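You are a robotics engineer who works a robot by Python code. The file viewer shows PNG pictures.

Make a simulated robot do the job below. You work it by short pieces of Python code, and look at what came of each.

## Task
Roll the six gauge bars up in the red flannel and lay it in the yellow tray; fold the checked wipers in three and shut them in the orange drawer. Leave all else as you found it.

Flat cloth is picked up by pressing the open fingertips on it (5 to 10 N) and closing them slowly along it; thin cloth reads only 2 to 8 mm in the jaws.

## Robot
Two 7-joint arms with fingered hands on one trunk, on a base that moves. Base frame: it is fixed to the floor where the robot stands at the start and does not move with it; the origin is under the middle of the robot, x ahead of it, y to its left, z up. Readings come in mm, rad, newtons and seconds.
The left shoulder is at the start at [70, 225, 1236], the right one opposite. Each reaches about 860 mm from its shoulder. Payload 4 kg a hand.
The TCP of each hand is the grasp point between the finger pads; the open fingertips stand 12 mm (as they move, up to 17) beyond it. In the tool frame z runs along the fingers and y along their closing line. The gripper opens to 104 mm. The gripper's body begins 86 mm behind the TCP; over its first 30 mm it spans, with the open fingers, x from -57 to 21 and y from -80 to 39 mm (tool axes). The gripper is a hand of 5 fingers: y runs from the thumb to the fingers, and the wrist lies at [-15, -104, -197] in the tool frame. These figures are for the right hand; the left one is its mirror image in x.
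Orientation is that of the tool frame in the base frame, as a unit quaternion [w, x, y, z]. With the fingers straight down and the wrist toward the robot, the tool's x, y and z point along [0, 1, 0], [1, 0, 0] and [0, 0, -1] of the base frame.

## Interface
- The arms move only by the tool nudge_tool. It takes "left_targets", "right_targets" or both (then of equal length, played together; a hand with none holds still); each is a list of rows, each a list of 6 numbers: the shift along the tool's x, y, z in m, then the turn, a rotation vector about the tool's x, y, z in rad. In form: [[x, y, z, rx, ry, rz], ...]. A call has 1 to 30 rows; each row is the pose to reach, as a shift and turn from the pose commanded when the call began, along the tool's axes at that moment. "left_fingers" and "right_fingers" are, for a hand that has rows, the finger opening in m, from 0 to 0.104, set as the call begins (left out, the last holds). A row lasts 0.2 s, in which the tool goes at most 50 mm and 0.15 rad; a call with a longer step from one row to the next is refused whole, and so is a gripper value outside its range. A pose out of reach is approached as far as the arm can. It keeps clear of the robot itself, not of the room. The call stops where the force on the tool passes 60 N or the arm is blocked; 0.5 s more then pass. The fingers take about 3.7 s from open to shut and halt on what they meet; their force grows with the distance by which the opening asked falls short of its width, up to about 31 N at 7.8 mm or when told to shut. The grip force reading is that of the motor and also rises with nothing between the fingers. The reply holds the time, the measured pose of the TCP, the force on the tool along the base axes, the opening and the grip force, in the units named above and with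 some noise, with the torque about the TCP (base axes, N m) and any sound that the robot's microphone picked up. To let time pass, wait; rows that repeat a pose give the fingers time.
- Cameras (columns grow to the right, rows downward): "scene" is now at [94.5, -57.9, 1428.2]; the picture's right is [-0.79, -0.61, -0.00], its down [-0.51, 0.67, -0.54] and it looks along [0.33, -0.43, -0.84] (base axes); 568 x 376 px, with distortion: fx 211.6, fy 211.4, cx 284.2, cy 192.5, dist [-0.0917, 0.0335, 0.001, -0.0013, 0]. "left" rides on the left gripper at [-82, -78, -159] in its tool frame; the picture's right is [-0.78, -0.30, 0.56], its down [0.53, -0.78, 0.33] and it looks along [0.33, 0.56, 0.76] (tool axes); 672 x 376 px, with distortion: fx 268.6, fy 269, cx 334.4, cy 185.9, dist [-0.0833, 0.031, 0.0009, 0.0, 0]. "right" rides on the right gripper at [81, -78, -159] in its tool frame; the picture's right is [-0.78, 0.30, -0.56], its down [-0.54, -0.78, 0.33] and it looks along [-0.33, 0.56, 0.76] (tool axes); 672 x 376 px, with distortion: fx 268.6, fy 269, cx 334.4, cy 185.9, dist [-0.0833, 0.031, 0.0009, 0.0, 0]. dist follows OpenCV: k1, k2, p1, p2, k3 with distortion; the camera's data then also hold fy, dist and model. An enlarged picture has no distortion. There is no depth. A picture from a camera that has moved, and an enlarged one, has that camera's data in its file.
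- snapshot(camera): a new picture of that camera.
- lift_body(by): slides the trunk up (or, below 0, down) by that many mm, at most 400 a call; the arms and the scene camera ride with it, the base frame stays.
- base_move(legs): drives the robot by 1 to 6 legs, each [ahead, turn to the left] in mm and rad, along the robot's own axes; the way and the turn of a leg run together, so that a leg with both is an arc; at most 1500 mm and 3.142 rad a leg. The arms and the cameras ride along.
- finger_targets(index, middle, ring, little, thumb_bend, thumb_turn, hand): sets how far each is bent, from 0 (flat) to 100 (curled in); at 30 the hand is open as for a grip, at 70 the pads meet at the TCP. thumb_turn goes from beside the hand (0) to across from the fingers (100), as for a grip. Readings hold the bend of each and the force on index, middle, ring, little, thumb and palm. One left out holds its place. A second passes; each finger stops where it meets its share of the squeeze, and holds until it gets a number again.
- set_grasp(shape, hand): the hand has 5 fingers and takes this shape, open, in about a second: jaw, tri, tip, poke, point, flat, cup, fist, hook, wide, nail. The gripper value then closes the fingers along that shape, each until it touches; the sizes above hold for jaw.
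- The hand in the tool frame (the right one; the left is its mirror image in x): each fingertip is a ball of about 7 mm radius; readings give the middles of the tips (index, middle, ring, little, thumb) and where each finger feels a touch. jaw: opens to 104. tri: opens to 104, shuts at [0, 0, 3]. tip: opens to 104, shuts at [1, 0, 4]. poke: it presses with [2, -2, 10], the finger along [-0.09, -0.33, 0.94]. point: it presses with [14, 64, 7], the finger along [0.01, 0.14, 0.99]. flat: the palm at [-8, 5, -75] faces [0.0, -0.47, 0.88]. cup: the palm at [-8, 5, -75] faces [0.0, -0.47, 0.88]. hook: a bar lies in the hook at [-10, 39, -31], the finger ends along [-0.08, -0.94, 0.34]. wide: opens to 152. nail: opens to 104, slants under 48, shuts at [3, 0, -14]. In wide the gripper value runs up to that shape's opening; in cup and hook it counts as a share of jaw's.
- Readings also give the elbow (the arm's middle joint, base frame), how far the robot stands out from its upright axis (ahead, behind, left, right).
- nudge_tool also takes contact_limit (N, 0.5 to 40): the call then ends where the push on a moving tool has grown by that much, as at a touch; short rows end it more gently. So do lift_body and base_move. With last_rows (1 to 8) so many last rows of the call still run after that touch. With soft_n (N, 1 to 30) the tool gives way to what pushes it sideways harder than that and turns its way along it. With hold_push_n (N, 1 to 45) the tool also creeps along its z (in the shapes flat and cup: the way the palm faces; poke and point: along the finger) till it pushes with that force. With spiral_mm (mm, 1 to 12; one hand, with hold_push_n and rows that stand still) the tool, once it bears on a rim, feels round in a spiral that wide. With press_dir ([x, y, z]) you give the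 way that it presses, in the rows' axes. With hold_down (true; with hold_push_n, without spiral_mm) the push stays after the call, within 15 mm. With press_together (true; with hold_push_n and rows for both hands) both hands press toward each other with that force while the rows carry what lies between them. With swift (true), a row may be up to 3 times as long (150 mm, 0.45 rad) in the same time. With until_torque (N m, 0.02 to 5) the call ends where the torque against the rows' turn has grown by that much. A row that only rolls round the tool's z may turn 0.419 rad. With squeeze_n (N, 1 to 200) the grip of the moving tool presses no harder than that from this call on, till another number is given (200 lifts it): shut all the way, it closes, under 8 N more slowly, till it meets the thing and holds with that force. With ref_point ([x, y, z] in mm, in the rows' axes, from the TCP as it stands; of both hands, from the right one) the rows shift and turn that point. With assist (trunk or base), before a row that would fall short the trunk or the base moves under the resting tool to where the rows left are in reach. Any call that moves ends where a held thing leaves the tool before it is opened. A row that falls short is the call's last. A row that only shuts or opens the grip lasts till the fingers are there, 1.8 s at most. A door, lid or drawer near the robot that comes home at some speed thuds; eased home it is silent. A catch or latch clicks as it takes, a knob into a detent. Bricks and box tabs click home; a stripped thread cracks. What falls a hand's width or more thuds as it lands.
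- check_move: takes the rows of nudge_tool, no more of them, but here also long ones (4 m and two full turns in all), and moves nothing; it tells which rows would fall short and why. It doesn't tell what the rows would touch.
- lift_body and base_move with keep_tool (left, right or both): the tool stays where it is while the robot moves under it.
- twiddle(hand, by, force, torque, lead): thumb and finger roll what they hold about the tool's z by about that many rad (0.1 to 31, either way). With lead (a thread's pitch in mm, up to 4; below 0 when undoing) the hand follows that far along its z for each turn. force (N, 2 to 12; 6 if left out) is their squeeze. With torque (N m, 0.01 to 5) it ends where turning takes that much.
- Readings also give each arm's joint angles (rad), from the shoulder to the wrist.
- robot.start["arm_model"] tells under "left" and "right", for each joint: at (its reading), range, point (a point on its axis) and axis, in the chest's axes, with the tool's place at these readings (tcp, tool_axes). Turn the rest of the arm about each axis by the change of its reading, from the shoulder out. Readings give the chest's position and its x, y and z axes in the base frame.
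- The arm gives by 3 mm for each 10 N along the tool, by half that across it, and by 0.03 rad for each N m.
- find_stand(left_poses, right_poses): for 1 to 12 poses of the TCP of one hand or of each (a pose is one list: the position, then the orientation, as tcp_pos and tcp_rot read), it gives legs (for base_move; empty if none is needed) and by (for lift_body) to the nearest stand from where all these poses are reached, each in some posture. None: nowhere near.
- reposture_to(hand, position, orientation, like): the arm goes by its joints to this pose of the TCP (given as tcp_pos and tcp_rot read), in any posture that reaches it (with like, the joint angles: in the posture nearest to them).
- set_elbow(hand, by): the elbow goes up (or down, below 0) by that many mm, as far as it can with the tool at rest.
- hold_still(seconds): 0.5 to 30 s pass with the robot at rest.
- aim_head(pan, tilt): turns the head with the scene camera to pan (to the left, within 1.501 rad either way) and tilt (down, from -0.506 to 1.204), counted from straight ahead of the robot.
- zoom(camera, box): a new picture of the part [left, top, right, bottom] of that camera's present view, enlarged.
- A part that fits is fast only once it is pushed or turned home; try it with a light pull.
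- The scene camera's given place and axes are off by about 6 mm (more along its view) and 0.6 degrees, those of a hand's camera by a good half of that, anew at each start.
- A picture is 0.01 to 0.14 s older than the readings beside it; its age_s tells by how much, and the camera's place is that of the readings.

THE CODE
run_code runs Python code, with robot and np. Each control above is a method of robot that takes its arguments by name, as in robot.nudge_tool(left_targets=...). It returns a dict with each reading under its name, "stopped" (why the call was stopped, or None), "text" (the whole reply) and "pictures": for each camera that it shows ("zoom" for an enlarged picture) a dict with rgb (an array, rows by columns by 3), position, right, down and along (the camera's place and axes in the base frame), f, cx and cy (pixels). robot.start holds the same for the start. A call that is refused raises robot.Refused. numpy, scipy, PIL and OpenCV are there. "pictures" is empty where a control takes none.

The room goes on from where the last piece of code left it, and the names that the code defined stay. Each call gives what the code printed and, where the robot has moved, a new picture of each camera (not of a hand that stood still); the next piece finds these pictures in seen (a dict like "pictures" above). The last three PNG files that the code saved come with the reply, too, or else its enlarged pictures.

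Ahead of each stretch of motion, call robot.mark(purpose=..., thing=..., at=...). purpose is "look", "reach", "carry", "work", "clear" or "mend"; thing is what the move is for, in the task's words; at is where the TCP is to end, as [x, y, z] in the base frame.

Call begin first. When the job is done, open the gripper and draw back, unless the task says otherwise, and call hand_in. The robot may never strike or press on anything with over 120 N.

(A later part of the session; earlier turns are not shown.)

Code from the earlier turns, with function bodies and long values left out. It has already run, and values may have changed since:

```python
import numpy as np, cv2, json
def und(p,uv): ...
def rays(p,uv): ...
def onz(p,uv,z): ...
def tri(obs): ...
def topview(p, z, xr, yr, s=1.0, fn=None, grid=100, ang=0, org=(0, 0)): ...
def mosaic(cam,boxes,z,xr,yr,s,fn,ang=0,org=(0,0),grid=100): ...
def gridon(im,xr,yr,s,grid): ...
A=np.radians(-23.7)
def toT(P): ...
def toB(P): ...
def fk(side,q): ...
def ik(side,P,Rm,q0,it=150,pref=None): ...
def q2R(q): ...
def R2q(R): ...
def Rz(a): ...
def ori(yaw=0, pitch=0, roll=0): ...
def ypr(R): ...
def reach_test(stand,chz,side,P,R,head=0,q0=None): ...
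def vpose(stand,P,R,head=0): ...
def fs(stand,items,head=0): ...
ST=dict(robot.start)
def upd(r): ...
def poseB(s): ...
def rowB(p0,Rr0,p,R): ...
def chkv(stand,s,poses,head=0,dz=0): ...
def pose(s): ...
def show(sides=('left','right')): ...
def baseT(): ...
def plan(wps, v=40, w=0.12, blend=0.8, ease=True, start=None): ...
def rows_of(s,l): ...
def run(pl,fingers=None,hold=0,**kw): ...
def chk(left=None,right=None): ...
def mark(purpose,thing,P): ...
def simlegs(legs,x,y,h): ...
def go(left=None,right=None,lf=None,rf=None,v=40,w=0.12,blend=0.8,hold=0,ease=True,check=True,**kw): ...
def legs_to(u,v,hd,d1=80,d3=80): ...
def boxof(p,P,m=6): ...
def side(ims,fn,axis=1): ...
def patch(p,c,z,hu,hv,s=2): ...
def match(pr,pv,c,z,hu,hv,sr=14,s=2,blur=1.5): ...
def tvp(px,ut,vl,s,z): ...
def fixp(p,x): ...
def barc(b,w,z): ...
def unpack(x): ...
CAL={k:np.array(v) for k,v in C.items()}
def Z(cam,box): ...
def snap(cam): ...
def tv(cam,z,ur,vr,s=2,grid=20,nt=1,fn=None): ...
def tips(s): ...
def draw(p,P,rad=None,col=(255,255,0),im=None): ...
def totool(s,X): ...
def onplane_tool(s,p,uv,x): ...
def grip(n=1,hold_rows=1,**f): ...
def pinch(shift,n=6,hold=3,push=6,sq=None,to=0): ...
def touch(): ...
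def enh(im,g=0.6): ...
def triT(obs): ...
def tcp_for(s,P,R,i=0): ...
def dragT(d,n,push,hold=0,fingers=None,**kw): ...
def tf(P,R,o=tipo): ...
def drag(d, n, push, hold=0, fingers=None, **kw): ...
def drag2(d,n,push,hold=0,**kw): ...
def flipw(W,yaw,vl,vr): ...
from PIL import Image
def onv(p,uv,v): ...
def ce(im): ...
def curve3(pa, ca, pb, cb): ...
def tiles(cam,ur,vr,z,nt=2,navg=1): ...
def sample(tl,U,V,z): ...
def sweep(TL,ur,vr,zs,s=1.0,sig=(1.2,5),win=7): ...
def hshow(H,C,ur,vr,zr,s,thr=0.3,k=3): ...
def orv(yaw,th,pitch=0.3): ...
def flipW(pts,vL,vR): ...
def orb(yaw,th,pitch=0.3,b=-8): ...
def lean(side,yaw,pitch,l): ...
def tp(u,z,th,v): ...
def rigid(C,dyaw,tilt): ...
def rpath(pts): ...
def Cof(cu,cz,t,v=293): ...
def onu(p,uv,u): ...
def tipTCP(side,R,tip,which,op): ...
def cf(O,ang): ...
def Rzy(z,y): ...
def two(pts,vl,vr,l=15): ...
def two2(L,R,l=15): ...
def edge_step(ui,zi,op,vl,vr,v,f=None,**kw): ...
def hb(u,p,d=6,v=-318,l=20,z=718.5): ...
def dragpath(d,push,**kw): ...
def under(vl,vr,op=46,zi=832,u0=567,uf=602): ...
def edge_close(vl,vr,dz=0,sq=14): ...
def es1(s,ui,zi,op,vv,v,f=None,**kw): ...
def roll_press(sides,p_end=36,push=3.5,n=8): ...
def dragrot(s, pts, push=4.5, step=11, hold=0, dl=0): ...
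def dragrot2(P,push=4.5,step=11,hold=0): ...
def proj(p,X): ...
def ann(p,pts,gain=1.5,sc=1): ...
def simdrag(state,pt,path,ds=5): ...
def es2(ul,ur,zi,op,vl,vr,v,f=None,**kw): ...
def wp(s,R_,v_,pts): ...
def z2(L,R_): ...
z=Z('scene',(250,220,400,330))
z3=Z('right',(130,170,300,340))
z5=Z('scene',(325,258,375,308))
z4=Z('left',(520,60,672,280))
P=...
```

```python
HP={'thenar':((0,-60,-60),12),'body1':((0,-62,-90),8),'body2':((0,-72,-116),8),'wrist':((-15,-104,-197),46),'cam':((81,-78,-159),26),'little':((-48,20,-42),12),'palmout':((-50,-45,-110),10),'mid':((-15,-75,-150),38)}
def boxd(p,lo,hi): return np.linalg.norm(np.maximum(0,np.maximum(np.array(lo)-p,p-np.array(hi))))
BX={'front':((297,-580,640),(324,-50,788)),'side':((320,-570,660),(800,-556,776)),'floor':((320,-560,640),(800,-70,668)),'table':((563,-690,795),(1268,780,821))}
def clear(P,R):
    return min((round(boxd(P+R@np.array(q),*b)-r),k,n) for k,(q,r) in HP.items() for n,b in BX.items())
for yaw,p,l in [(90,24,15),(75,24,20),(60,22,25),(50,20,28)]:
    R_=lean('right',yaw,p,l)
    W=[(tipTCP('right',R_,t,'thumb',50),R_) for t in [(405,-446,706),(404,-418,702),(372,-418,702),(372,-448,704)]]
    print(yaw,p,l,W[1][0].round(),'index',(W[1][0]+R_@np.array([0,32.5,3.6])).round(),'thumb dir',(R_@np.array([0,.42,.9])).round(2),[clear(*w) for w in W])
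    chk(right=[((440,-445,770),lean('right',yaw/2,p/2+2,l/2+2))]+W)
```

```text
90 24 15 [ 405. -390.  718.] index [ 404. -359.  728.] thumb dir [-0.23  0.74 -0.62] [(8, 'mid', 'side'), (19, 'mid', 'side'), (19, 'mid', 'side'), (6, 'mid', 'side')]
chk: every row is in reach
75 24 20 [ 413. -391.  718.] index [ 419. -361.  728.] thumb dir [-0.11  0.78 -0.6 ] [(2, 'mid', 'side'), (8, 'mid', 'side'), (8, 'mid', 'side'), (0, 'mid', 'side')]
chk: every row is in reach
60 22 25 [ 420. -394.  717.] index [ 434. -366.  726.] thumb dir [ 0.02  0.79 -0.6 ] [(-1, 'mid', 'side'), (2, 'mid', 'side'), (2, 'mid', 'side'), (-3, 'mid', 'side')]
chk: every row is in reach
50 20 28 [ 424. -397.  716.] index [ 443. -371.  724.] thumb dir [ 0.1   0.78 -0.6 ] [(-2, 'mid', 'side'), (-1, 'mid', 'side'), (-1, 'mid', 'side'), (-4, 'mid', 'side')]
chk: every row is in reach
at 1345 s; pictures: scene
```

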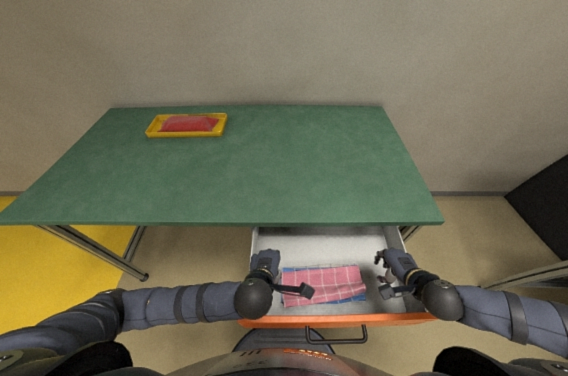

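```python
RT=lean('right',90,20,12)
P0=tipTCP('right',RT,(404,-443,703),'thumb',50)
print(clear(P0,RT))
mark('mend','pink checked wiper, smooth the corner',P0)
Rw=[((435,-435,775),lean('right',45,12,8)),(P0+[2,-3,28],lean('right',86,19,12)),(P0,RT)]
Lw=[((480,-120,845),lean('left',0,5,5)),((520,-30,885),lean('left',0,8,5)),((525,30,895),lean('left',0,10,5))]
go(left=Lw,right=Rw,rf=50,v=22,w=0.13,hold=1,blend=0.6);show()
print(tips('right')[[0,4]].round(1))
z5=Z('scene',(325,258,385,308));Image.fromarray(np.clip(z5['rgb']*1.2,0,255).astype('uint8')).save('b.png')
z3=Z('right',(230,180,400,340));Image.fromarray(np.clip(z3['rgb']*1.3,0,255).astype('uint8')).save('a.png')
```

```text
(18, 'mid', 'side')
t 1348.4 stopped None
left [524.2  30.6 896.2] ypr [-0.1  9.9 -4.7] open 30.0 grip 0.1 F [0.7 0.6 1.2] ff [0.1, 0.0, 0.1, 0.0, 0.1, 0.0] elb [ 258.  345. 1066.] q [0.5, 1.14, -0.98, 2.48, 0.25, -1.27, 1.32]
right [ 405.7 -413.5  717. ] ypr [89.8 20.  11.8] open 49.9 grip 0.0 F [-1.   0.9 -0.9] ff [0.0, 0.0, 0.0, 0.1, 0.0, 0.0] elb [ 273. -693. 1080.] q [0.7, 1.16, -1.57, 1.6, -0.64, 0.89, 1.23]
  > left joints allow a turn about the tool's z of: [4.538, -0.698]
  > right joints allow a turn about the tool's z of: [3.491, -4.014]
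[[ 404.3 -381.6  724.1]
 [ 405.  -443.5  702.9]]
at 1348 s; pictures: scene, right, left, b.png, a.png
```

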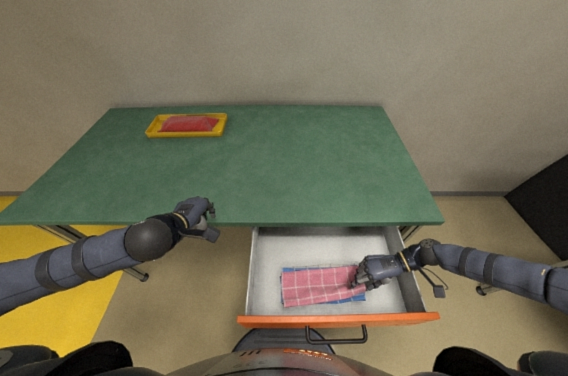

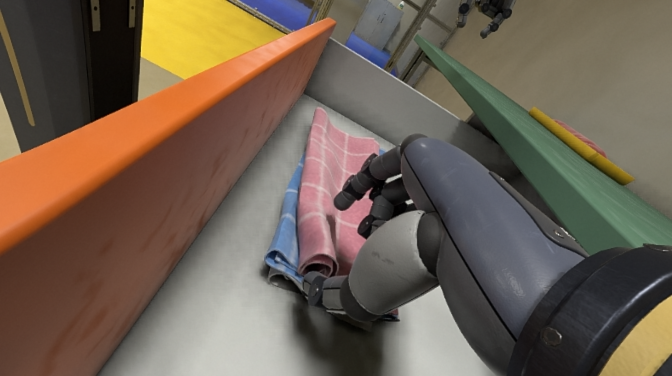

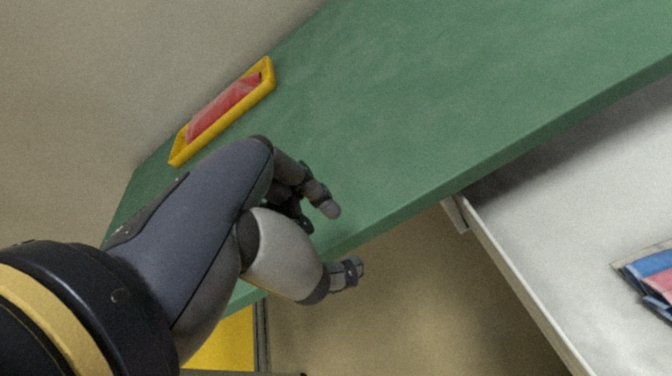

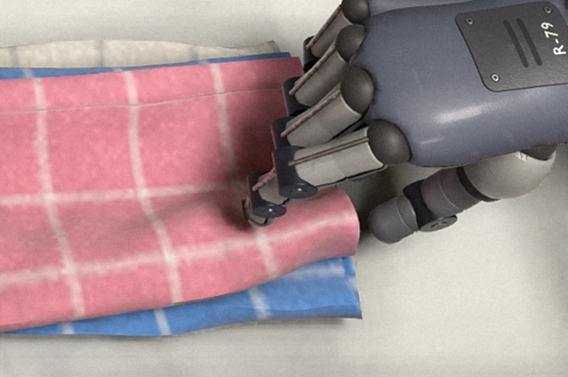

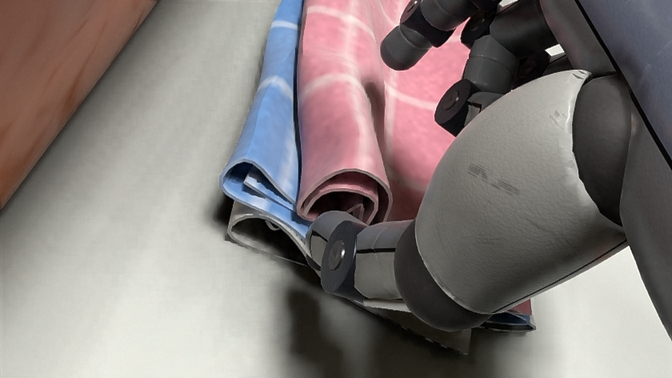

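```python
T=lambda t:(tipTCP('right',RT,t,'thumb',50),RT)
go(right=[T((405,-419,705))],v=7,hold=0)
go(right=[T((394,-418,708)),T((376,-418,714))],v=6,hold=1);show(['right'])
z5=Z('scene',(325,258,385,308));Image.fromarray(np.clip(z5['rgb']*1.2,0,255).astype('uint8')).save('b.png')
z3=Z('right',(230,180,400,340));Image.fromarray(np.clip(z3['rgb']*1.3,0,255).astype('uint8')).save('a.png')
```

```text
t 1351.4 stopped None
right [ 376.1 -388.8  728.4] ypr [90.  20.  12.1] open 49.9 grip 0.0 F [-0.8  0.1 -1.8] ff [0.0, 0.1, 0.0, 0.0, 0.0, 0.0] elb [ 264. -699. 1088.] q [0.68, 1.2, -1.59, 1.75, -0.69, 0.78, 1.29]
  > right joints allow a turn about the tool's z of: [3.665, -4.014]
at 1351 s; pictures: scene, right, b.png, a.png
```

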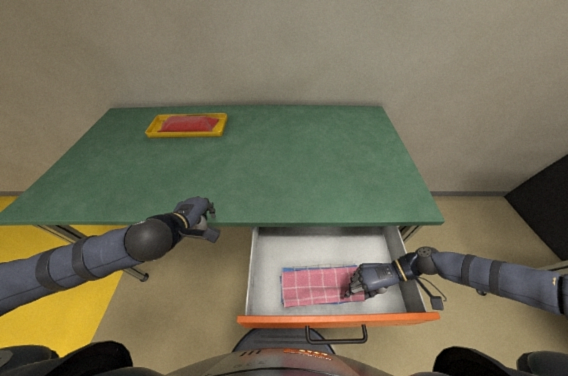

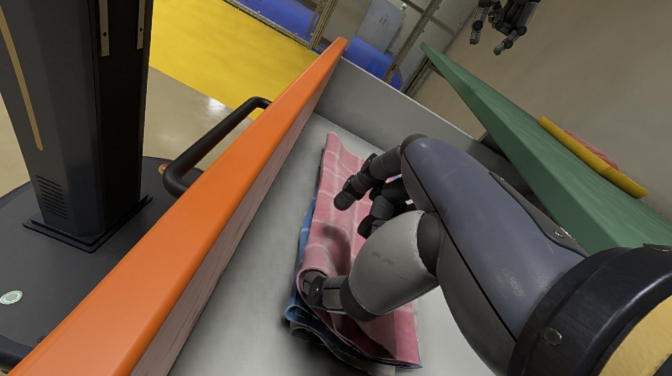

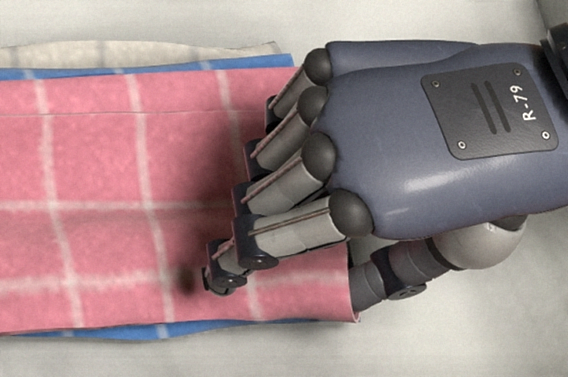

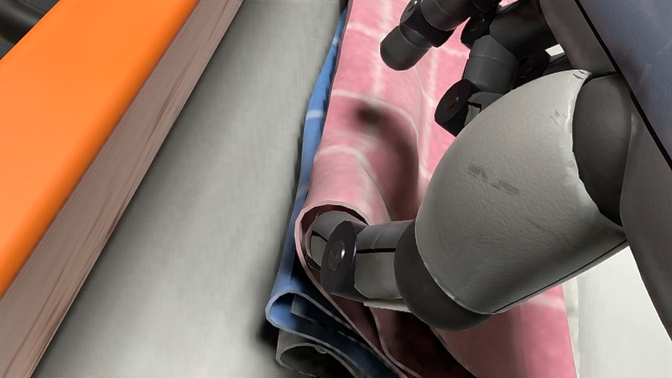

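```python
mark('clear','pink checked wiper, folded',(390,-420,775))
go(right=[T((378,-446,719))],v=7,hold=0)
go(right=[(T((392,-450,768))[0],lean('right',80,20,12))],v=18,hold=1);show(['right'])
z5=Z('scene',(270,255,385,315));Image.fromarray(np.clip(z5['rgb']*1.2,0,255).astype('uint8')).save('b.png')
z3=Z('right',(200,180,400,376));Image.fromarray(np.clip(z3['rgb']*1.3,0,255).astype('uint8')).save('a.png')
```

```text
t 1354.3 stopped None
right [ 392.5 -420.8  782.6] ypr [80.  20.  11.7] open 49.9 grip 0.0 F [-0.8 -0.9 -0.7] ff [0.0, 0.0, 0.0, 0.0, 0.0, 0.1] elb [ 227. -719. 1135.] q [0.69, 1.39, -1.52, 1.88, -0.58, 0.74, 1.32]
  > right joints allow a turn about the tool's z of: [0.698, -4.189]
at 1354 s; pictures: scene, right, b.png, a.png
```

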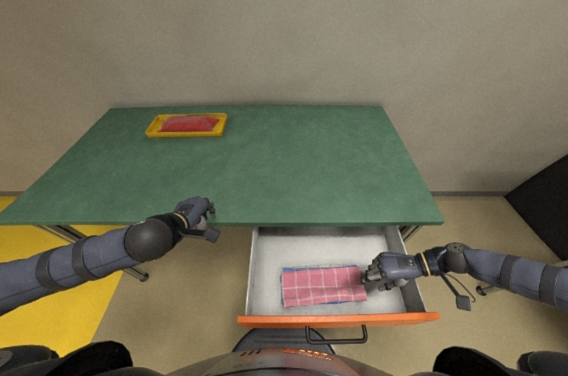

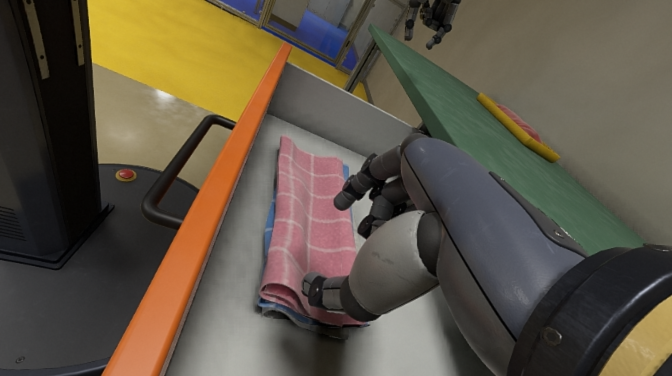

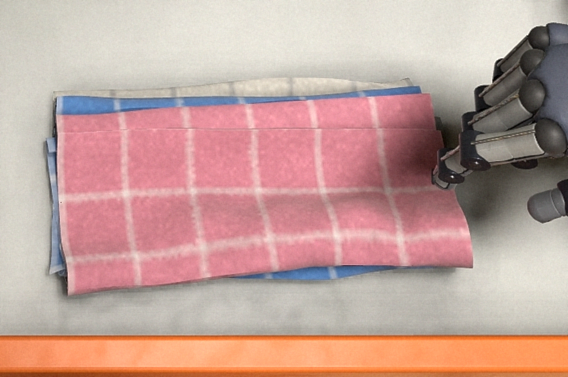

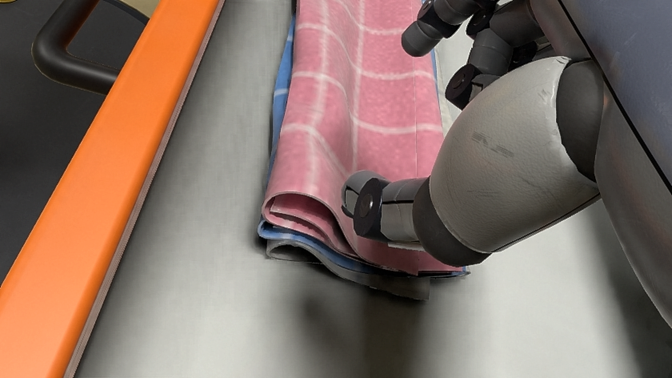

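```python
z5=Z('scene',(290,310,390,355));Image.fromarray(z5['rgb']).save('b.png')
tv('scene',718,(220,340),(-440,-190),s=4,grid=10,fn='a.png')
W=[((395,-405,835),lean('right',45,28,20)),((335,-388,850),lean('right',10,36,30)),((275,-385,838),lean('right',0,38,32)),((245,-375,790),lean('right',0,38,28)),hb(260,38,-32),hb(260,38,6)]
chk(right=W)
pl_=plan({'right':W},30,0.12,0.6,True)['right'];idx=np.linspace(0,len(pl_)-1,30).round().astype(int)
print(len(pl_),robot.check_move(right_targets=rows_of('right',[pl_[i] for i in idx]))['text'][:600])
```

```text
chk: every row is in reach
18 every row is in reach
right fingertips at the last pose, as now bent (base frame): [[141.0, -405.0, 731.0], [80.0, -406.0, 745.0], [68.0, -421.0, 745.0], [61.0, -433.0, 745.0], [93.0, -384.0, 692.0]]
at 1354 s; pictures: scene, b.png, a.png
```

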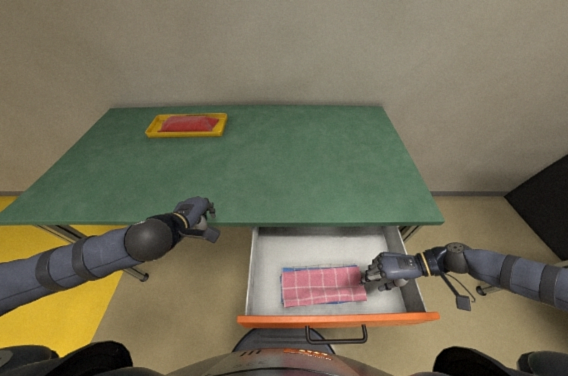

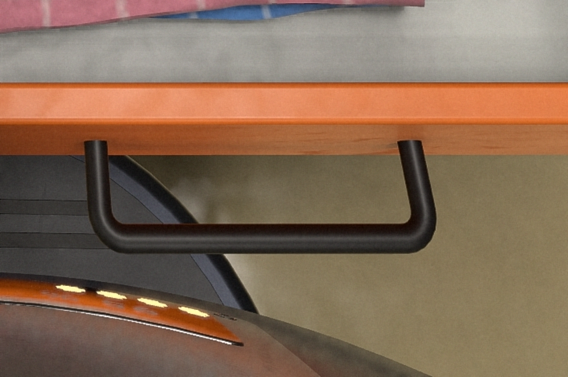

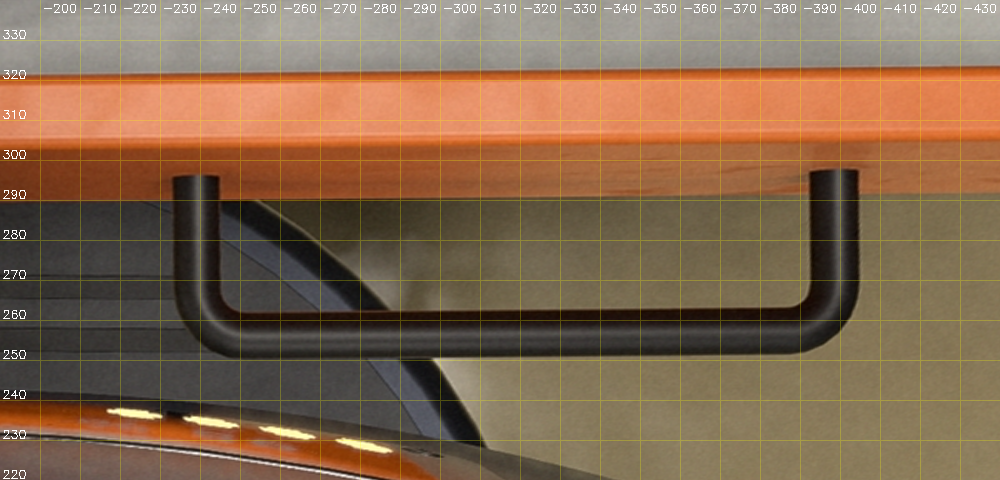

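```python
mark('reach','orange drawer handle',hb(260,38,6)[0])
upd(robot.set_grasp(shape='jaw',hand='right'))
go(right=W[:-1],rf=32,v=26,w=0.11,hold=1,blend=0.6);show(['right'])
print(tips('right').round())
z3=Z('right',(200,140,460,340));Image.fromarray(np.clip(z3['rgb']*1.3,0,255).astype('uint8')).save('a.png')
```

```text
t 1359.8 stopped None
right [ 242.1 -328.5  742.8] ypr [-0.1 38.1 20.1] open 32.0 grip 0.0 F [ 0.2 -0.1 -0.2] ff [0.0, 0.1, 0.1, 0.0, 0.0, 0.0] elb [ 152. -652.  985.] q [-0.09, 0.93, -1.87, 1.94, 1.43, 1.54, -0.78]
  > right joints allow a turn about the tool's z of: [2.443, -1.92]
[[ 261. -322.  756.]
 [ 264. -337.  751.]
 [ 266. -354.  750.]
 [ 265. -373.  756.]
 [ 225. -328.  726.]]
at 1360 s; pictures: scene, right, a.png
```

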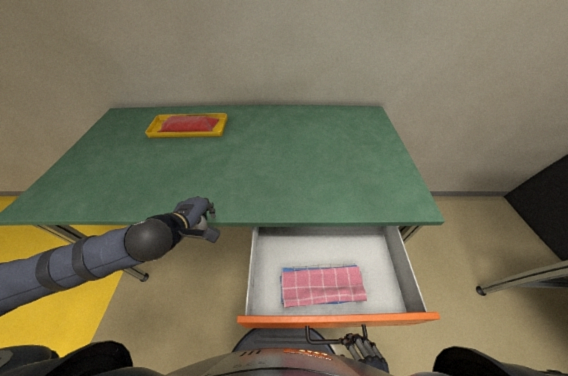

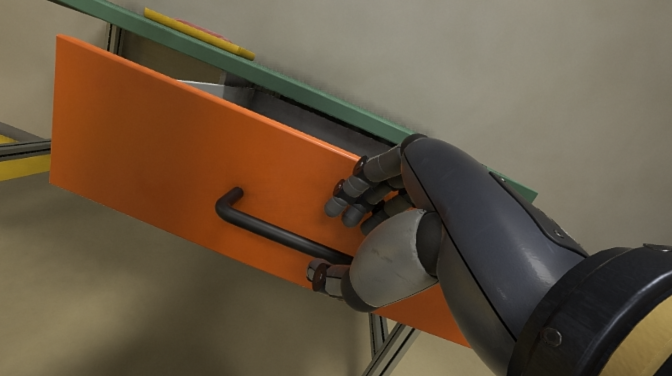

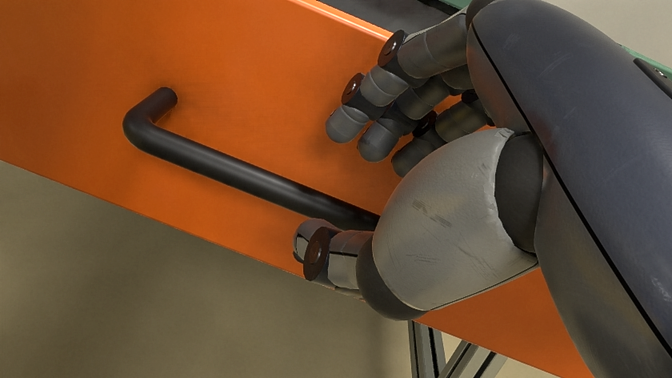

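```python
Wc=[hb(260,38,6)]+[hb(u,38,6,v=-318+3*(u-260)/275) for u in np.linspace(275,541,20)]+[hb(536,38,-30,v=-315),hb(536,38,-90,v=-315)]
t=robot.check_move(right_targets=rows_of('right',Wc))['text'];print(t[:700])
if 'fall short' not in t:
    go(right=[hb(260,38,6)],v=12,hold=0)
    grip(4,right=0,squeeze_n=18);show(['right'])
    z3=Z('right',(200,140,460,340));Image.fromarray(np.clip(z3['rgb']*1.3,0,255).astype('uint8')).save('a.png')
```

```text
every row is in reach
right fingertips at the last pose, as now bent (base frame): [[325.0, -513.0, 797.0], [321.0, -529.0, 792.0], [316.0, -546.0, 791.0], [307.0, -562.0, 797.0], [289.0, -504.0, 767.0]]
t 1363.5 stopped None
right [ 263.8 -315.9  711.9] ypr [ 0.1 38.  19.9] open 1.6 grip 18.0 F [-0.5  0.3 -0.6] ff [9.0, 2.6, 0.0, 1.6, 16.3, 0.0] elb [ 162. -636.  966.] q [-0.04, 0.86, -1.85, 1.84, 1.5, 1.51, -0.75]
  > right joints allow a turn about the tool's z of: [2.443, -1.92]
at 1364 s; pictures: scene, right, a.png
```

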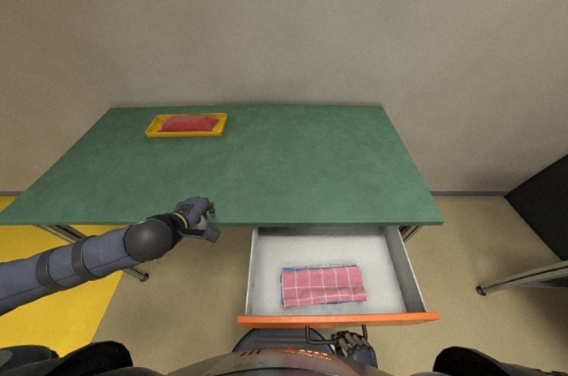

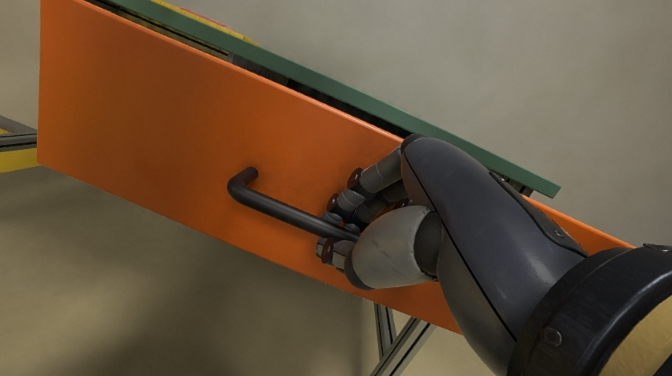

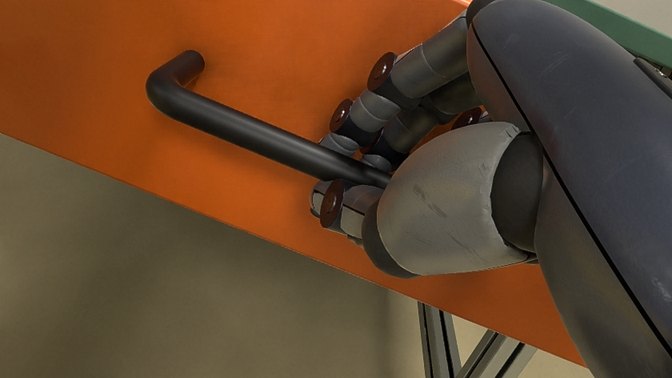

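```python
mark('work','orange drawer, shut',hb(536,38,6,v=-315)[0])
go(right=[hb(518,38,6,v=-315.2)],v=15,hold=0,soft_n=6);show(['right'])
if not ST.get('stopped'):
    p,R=pose('right')
    go(right=[(p+[26,0.3,0],R)],v=3,ease=False,hold=1,contact_limit=9);show(['right'])
    p,R=pose('right');print('bar u',(p-R[:,2]*6).round(1))
```

```text
t 1367.7 stopped None
right [ 518.5 -311.9  711.4] ypr [ 0. 38. 20.] open 1.6 grip 17.5 F [-5.   4.6 -3.3] ff [7.9, 1.8, 0.1, 0.9, 16.8, 0.0] elb [ 254. -632.  974.] q [0.33, 0.85, -1.54, 1.79, 1.88, 1.0, -0.74]
  > right joints allow a turn about the tool's z of: [2.443, -2.443]
t 1369.8 stopped None
right [ 543.7 -311.3  711.3] ypr [ 0. 38. 20.] open 1.6 grip 18.2 F [-5.6  3.1 -4.3] ff [7.8, 1.7, 0.0, 0.8, 17.2, 0.0] elb [ 263. -627.  973.] q [0.37, 0.83, -1.52, 1.75, 1.92, 0.95, -0.74]
  > right joints allow a turn about the tool's z of: [2.443, -2.443]
  > heard: thud
bar u [ 540.2 -313.4  715.7]
at 1370 s; pictures: scene, right
```

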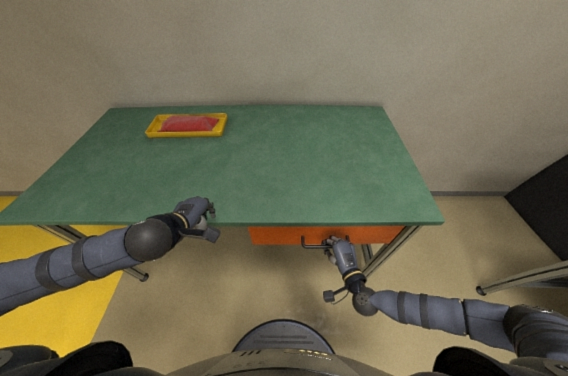

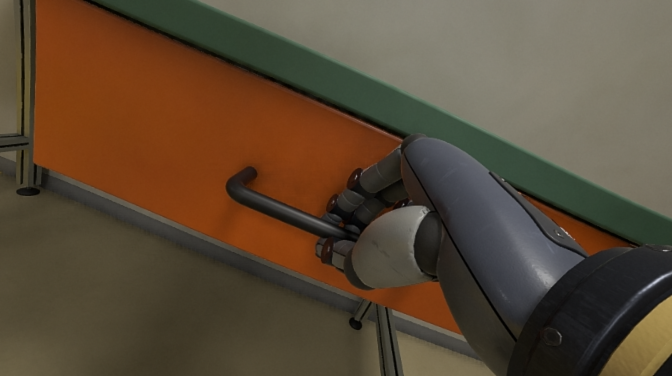

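```python
tv('scene',718,(480,600),(-440,-190),s=4,grid=10,fn='a.png')
z3=Z('right',(0,0,330,220));Image.fromarray(np.clip(z3['rgb']*1.5,0,255).astype('uint8')).save('b.png')
z5=Z('scene',(130,100,240,150));Image.fromarray(z5['rgb']).save('c.png')
print(ST['text'])
```

```text
time: 1369.8
left_tcp_pos: [492.4, -182.8, 895.9]
left_tcp_rot: [0.095, 0.836, 0.541, 0.013]
left_force: [1.5, 0.1, 0.1]
left_wrist_torque: [0.09, -0.04, -0.04]
left_opening: 30.0
left_grasp_force: 0.1
left_shape: tip
left_bend: [58.0, 93.0, 95.0, 96.0, 59.0, 100.0]
left_finger forces: [0.0, 0.1, 0.0, 0.1, 0.0, 0.1]
left_fingertips: [[-0.6, 23.2, 4.2], [8.0, -3.6, -48.4], [24.6, -7.5, -55.8], [35.6, -8.6, -62.2], [-0.6, -24.0, 2.6]]
left_joint angles: [0.504, 1.138, -0.981, 2.48, 0.251, -1.272, 1.316]
left_elbow: [375.0, 211.0, 1066.0]
right_tcp_pos: [372.7, -503.6, 711.3]
right_tcp_rot: [0.179, 0.749, 0.557, 0.313]
right_force: [-3.9, 5.1, -4.3]
right_wrist_torque: [0.22, -0.28, -0.38]
right_opening: 1.6
right_grasp_force: 18.2
right_shape: jaw
right_bend: [70.0, 71.0, 71.0, 70.0, 70.0, 100.0]
right_finger forces: [7.8, 1.7, 0.0, 0.8, 17.2, 0.0]
right_fingertips: [[6.1, 8.0, 2.7], [-9.9, 2.3, 2.8], [-27.9, 4.0, 0.9], [-43.4, 8.6, -13.3], [-0.2, -6.6, 3.1]]
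right_touch: [[7.5, 6.6, -0.4], [-8.8, 4.1, -3.4], -, [-42.8, 7.9, -18.3], [1.2, -5.0, -4.8]]
right_joint angles: [0.367, 0.827, -1.518, 1.749, 1.915, 0.949, -0.737]
right_elbow: [-11.0, -680.0, 973.0]
right joints allow a turn about the tool's z of: [2.443, -2.443]
trunk travel left (down, up): [-690.0, 250.0]
robot x, y, heading: [23.7, -198.5, -0.417]
stands out: [460.0, 270.0, 590.0, 520.0]
chest position: [27.4, -201.7, 1195.0]
chest axes: [[0.9167, -0.3997, -0.0004], [0.3997, 0.9167, -0.0001], [0.0004, -0.0001, 1.0]]
head pan, tilt: [0.002, 0.902]
heard: thud
at 1370 s; pictures: a.png, b.png, c.png
```

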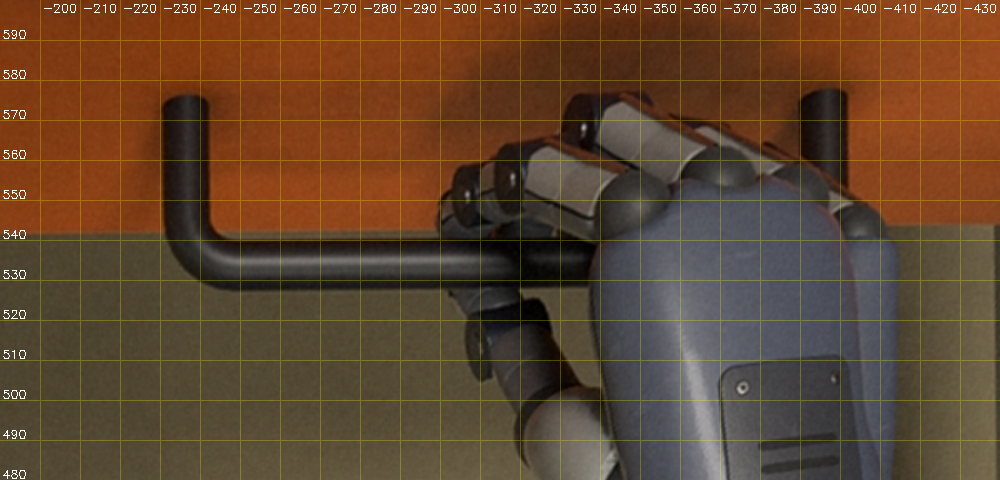

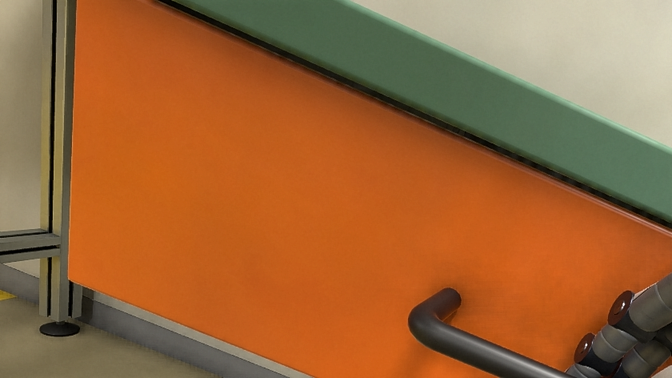

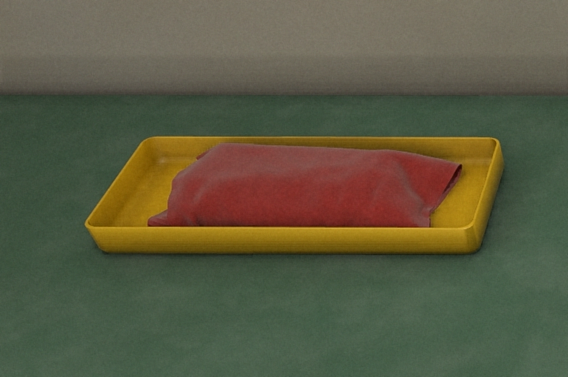

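```python
p,R=pose('right')
go(right=[(p+[4,0,0],R)],v=1.5,ease=False,hold=2,contact_limit=7);show(['right'])
tv('scene',718,(480,600),(-440,-190),s=4,grid=10,fn='a.png')
```

```text
t 1371.0 stopped None
right [ 545.1 -311.6  710.6] ypr [ 0. 38. 20.] open 0.8 grip 18.6 F [-9.3  2.5 -4. ] ff [6.3, 0.8, 0.0, 0.1, 18.3, 0.1] elb [ 263. -627.  973.] q [0.37, 0.82, -1.52, 1.74, 1.92, 0.94, -0.74]
  > right joints allow a turn about the tool's z of: [2.443, -2.443]
at 1371 s; pictures: scene, a.png
```

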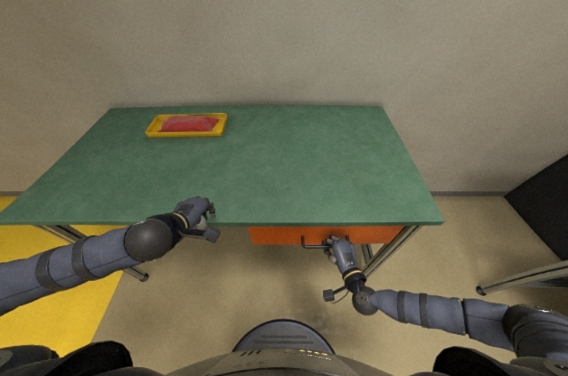

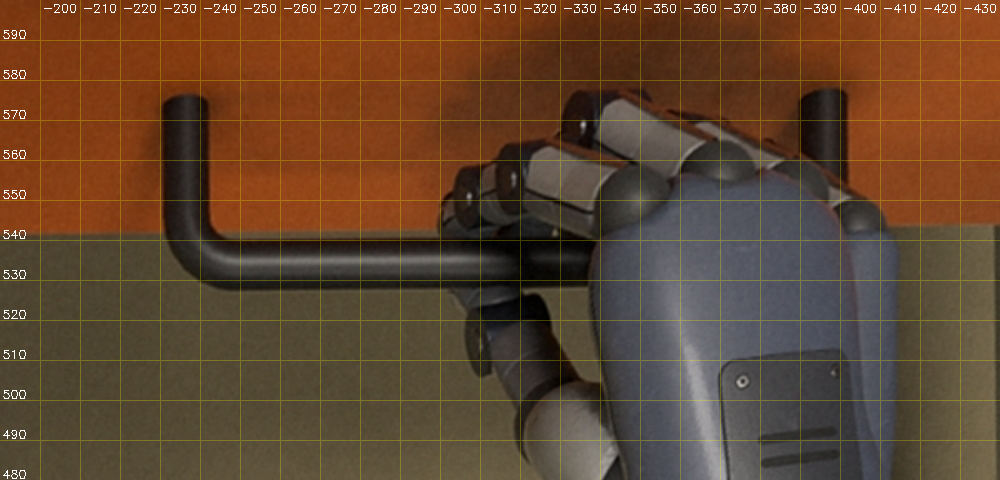

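```python
end=hb(537,38,-125,v=-315)
mark('clear','orange drawer handle',end[0])
go(right=[hb(538,38,6,v=-315)],rf=34,v=2,ease=False,hold=5,squeeze_n=200);show(['right'])
if ST['right_opening']>26:
    go(right=[hb(537.5,38,-35,v=-315),end],v=16,hold=1);show()
    tv('scene',718,(480,600),(-440,-190),s=4,grid=10,fn='a.png')
    z5=Z('scene',(138,105,235,145));Image.fromarray(np.clip(z5['rgb']*1.3,0,255).astype('uint8')).resize((1136,754),Image.LANCZOS).save('c.png')
```

```text
t 1372.9 stopped None
right [ 544.7 -314.9  718.2] ypr [-0.3 38.6 20.1] open 33.1 grip 0.0 F [-7.3  0.5 -2.4] ff [0.0, 4.8, 1.1, 0.1, 0.1, 0.0] elb [ 262. -631.  976.] q [0.37, 0.84, -1.51, 1.77, 1.92, 0.95, -0.74]
  > right joints allow a turn about the tool's z of: [2.443, -2.443]
t 1375.3 stopped None
left [524.   30.5 896. ] ypr [-0.1  9.9 -4.7] open 30.0 grip 0.1 F [2.  0.5 0. ] ff [0.0, 0.0, 0.0, 0.1, 0.0, 0.0] elb [ 259.  344. 1066.] q [0.5, 1.14, -0.98, 2.48, 0.25, -1.27, 1.32]
right [ 467.2 -357.1  811.7] ypr [-0.4 38.2 20. ] open 33.9 grip 0.1 F [-0.9  1.3 -0.5] ff [0.0, 0.0, 0.1, 0.0, 0.0, 0.1] elb [ 220. -694. 1055.] q [0.29, 1.17, -1.56, 2.21, 1.9, 1.07, -0.83]
  > right joints allow a turn about the tool's z of: [2.443, -2.094]
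at 1375 s; pictures: scene, right, a.png, c.png
```

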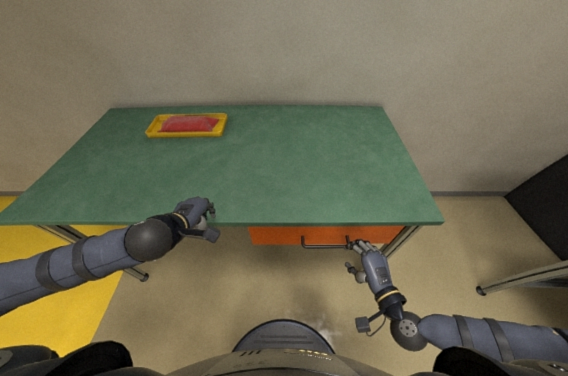

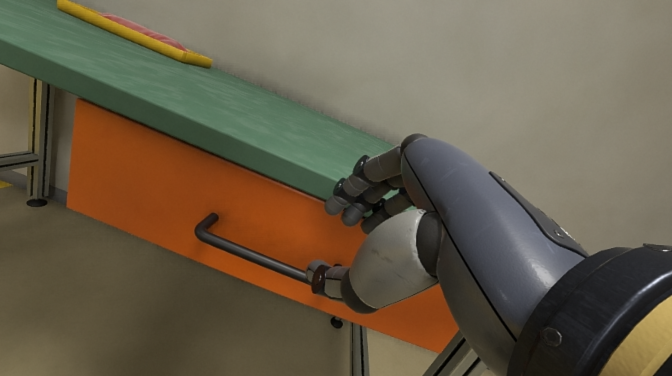

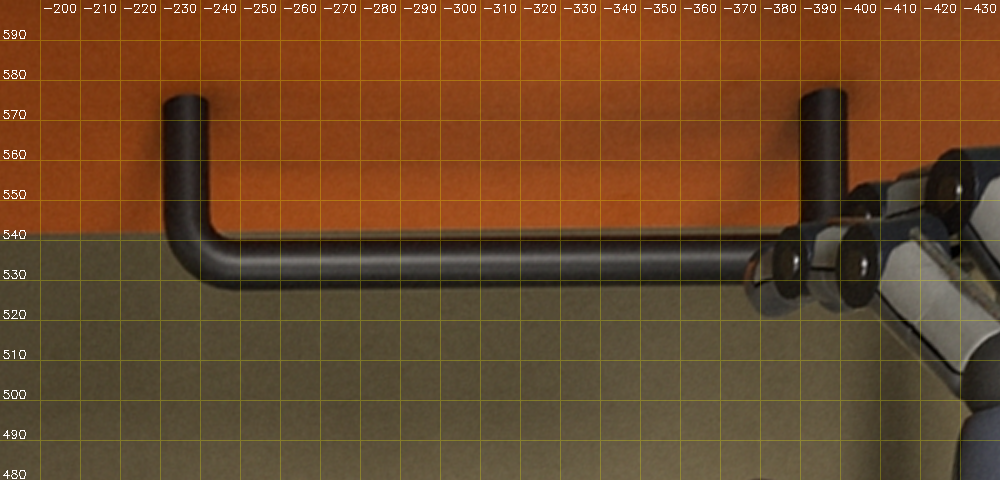

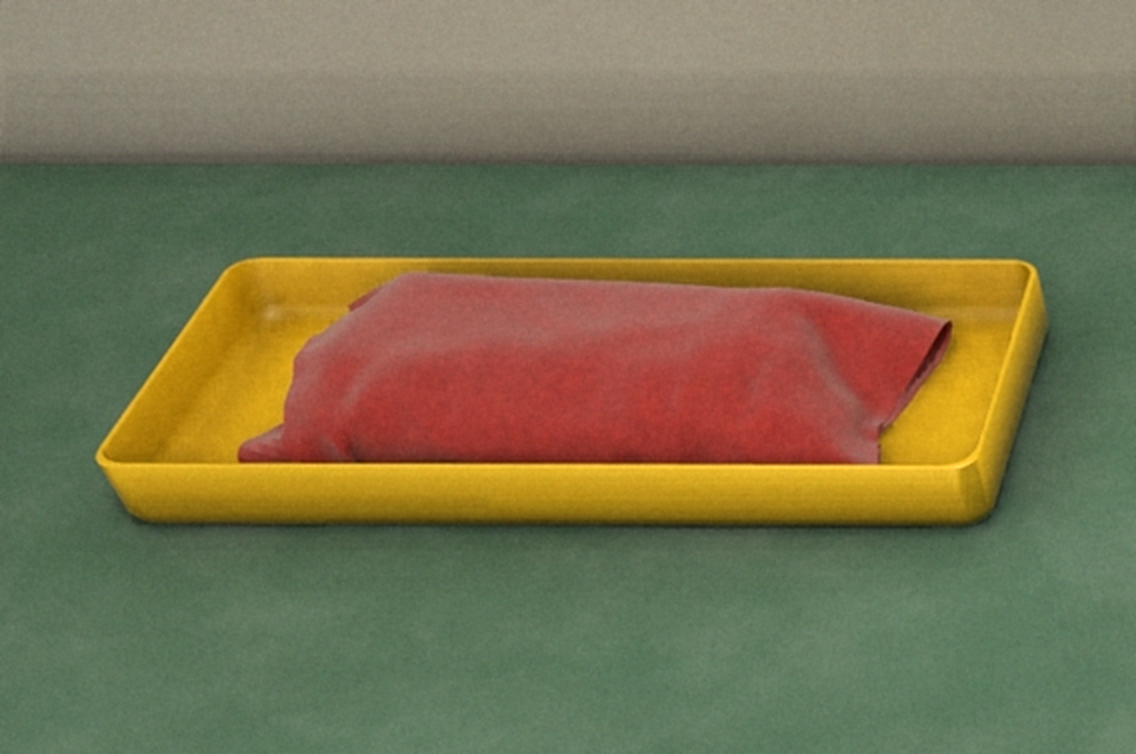

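```python
p0=robot.start['pictures']['scene']
Image.fromarray(p0['rgb']).resize((1136,752),Image.LANCZOS).save('a.png')
Image.fromarray(snap('scene')['rgb']).resize((1136,752),Image.LANCZOS).save('b.png')
t0=topview(fixp(p0,CAL['scene']),821,(520,1300),(-720,800),0.7,None,0,A);t1=topview(snap('scene'),821,(520,1300),(-720,800),0.7,None,0,A)
side([gridon(t0,(520,1300),(-720,800),0.7,100),gridon(t1,(520,1300),(-720,800),0.7,100)],'c.png',0)
```

```text
at 1375 s; pictures: a.png, b.png, c.png
```

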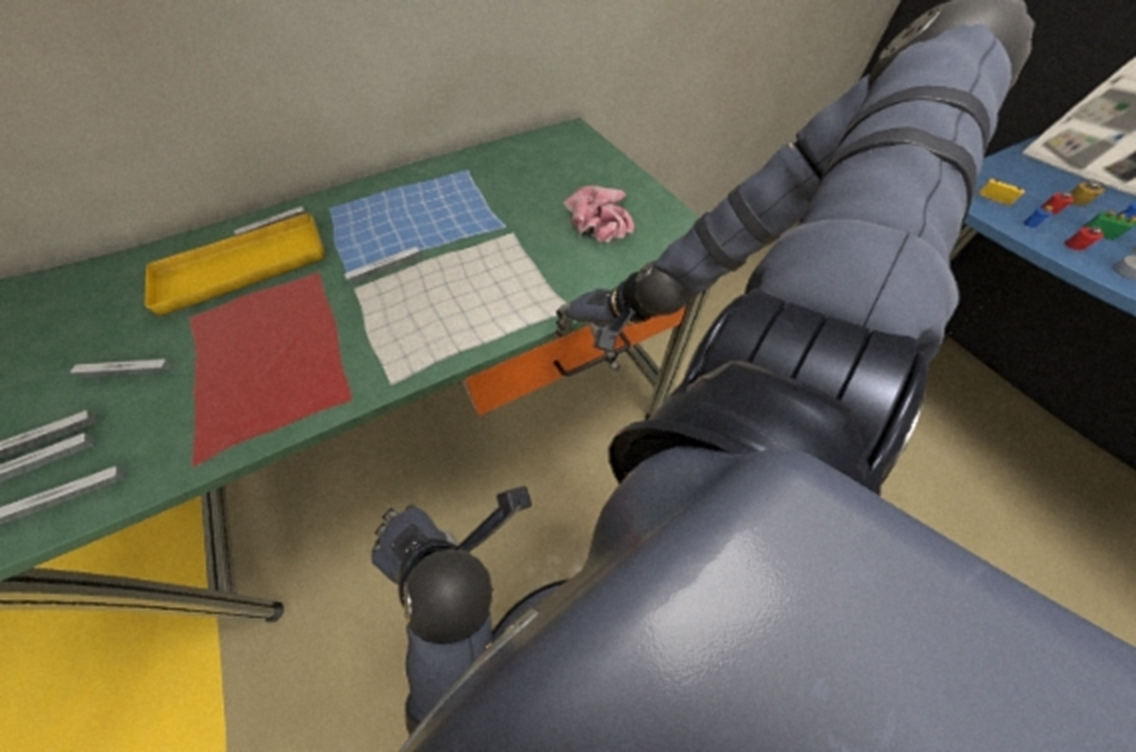

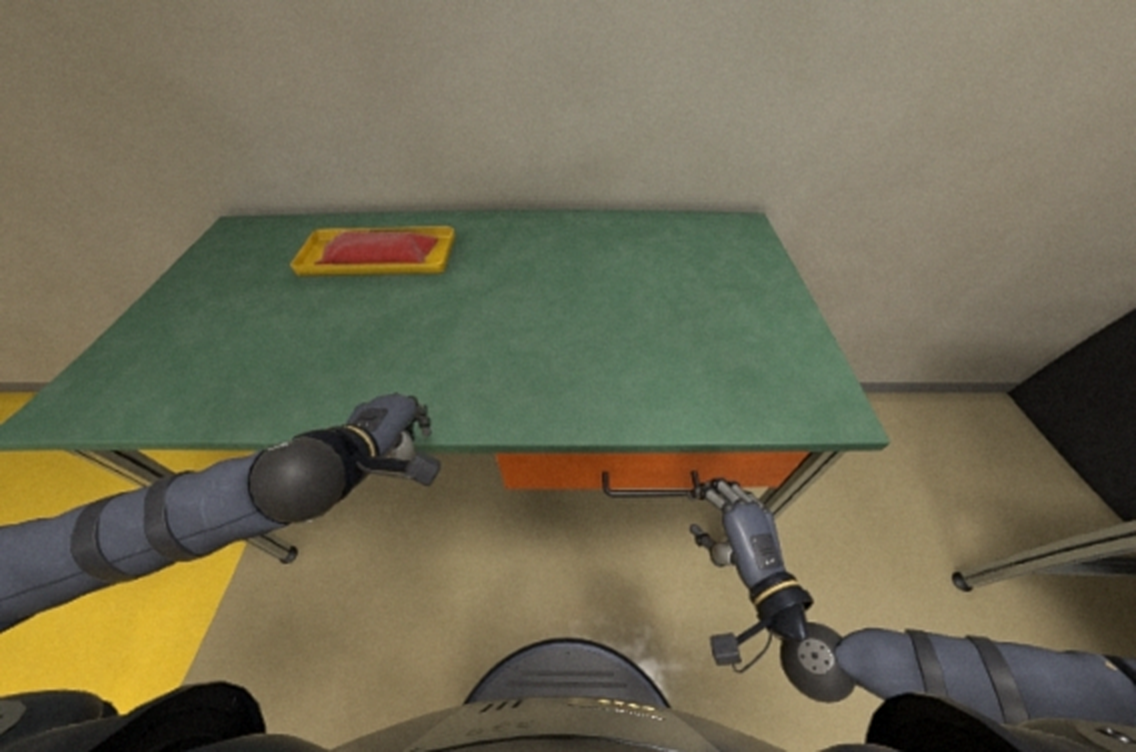

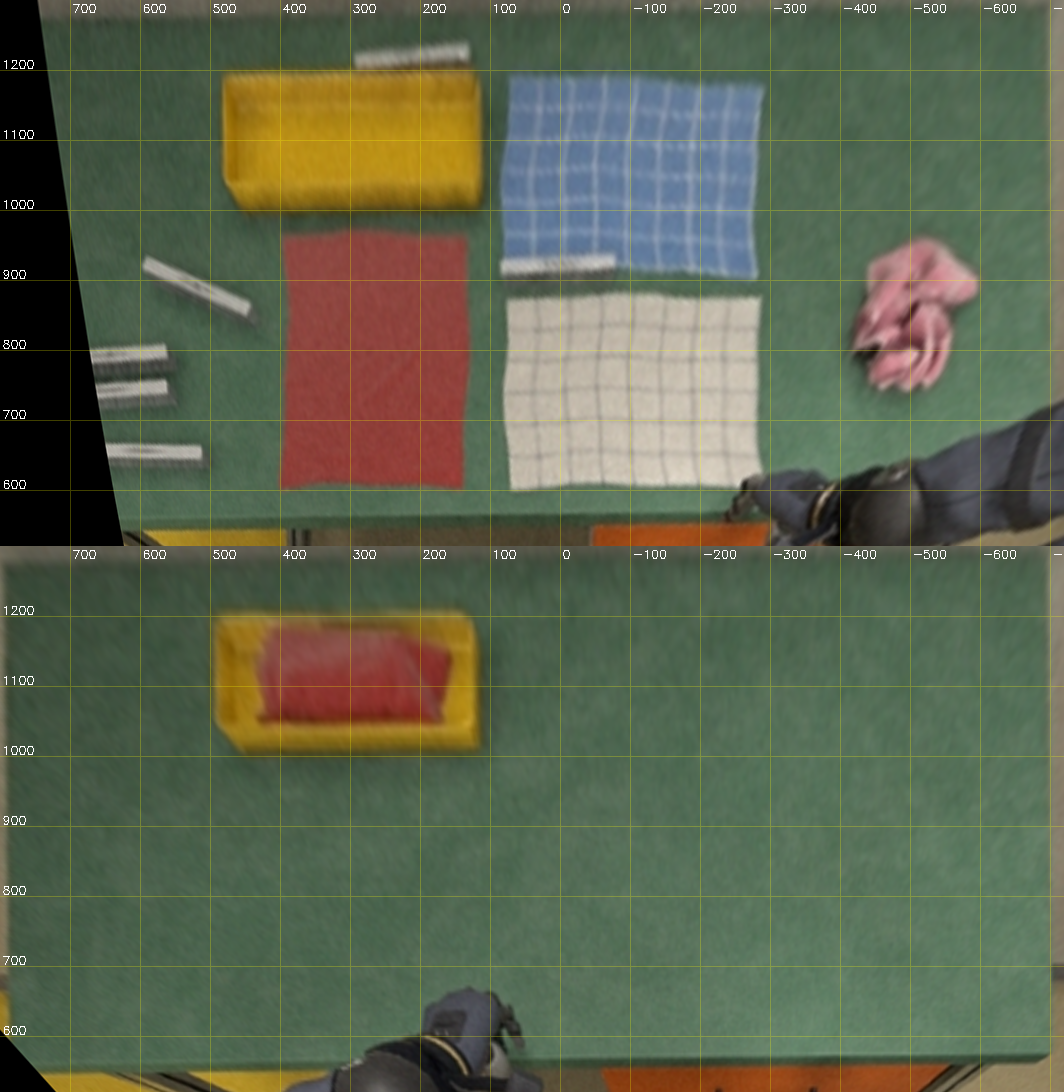

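Request:
hand_in()

```text
Handed in.
```

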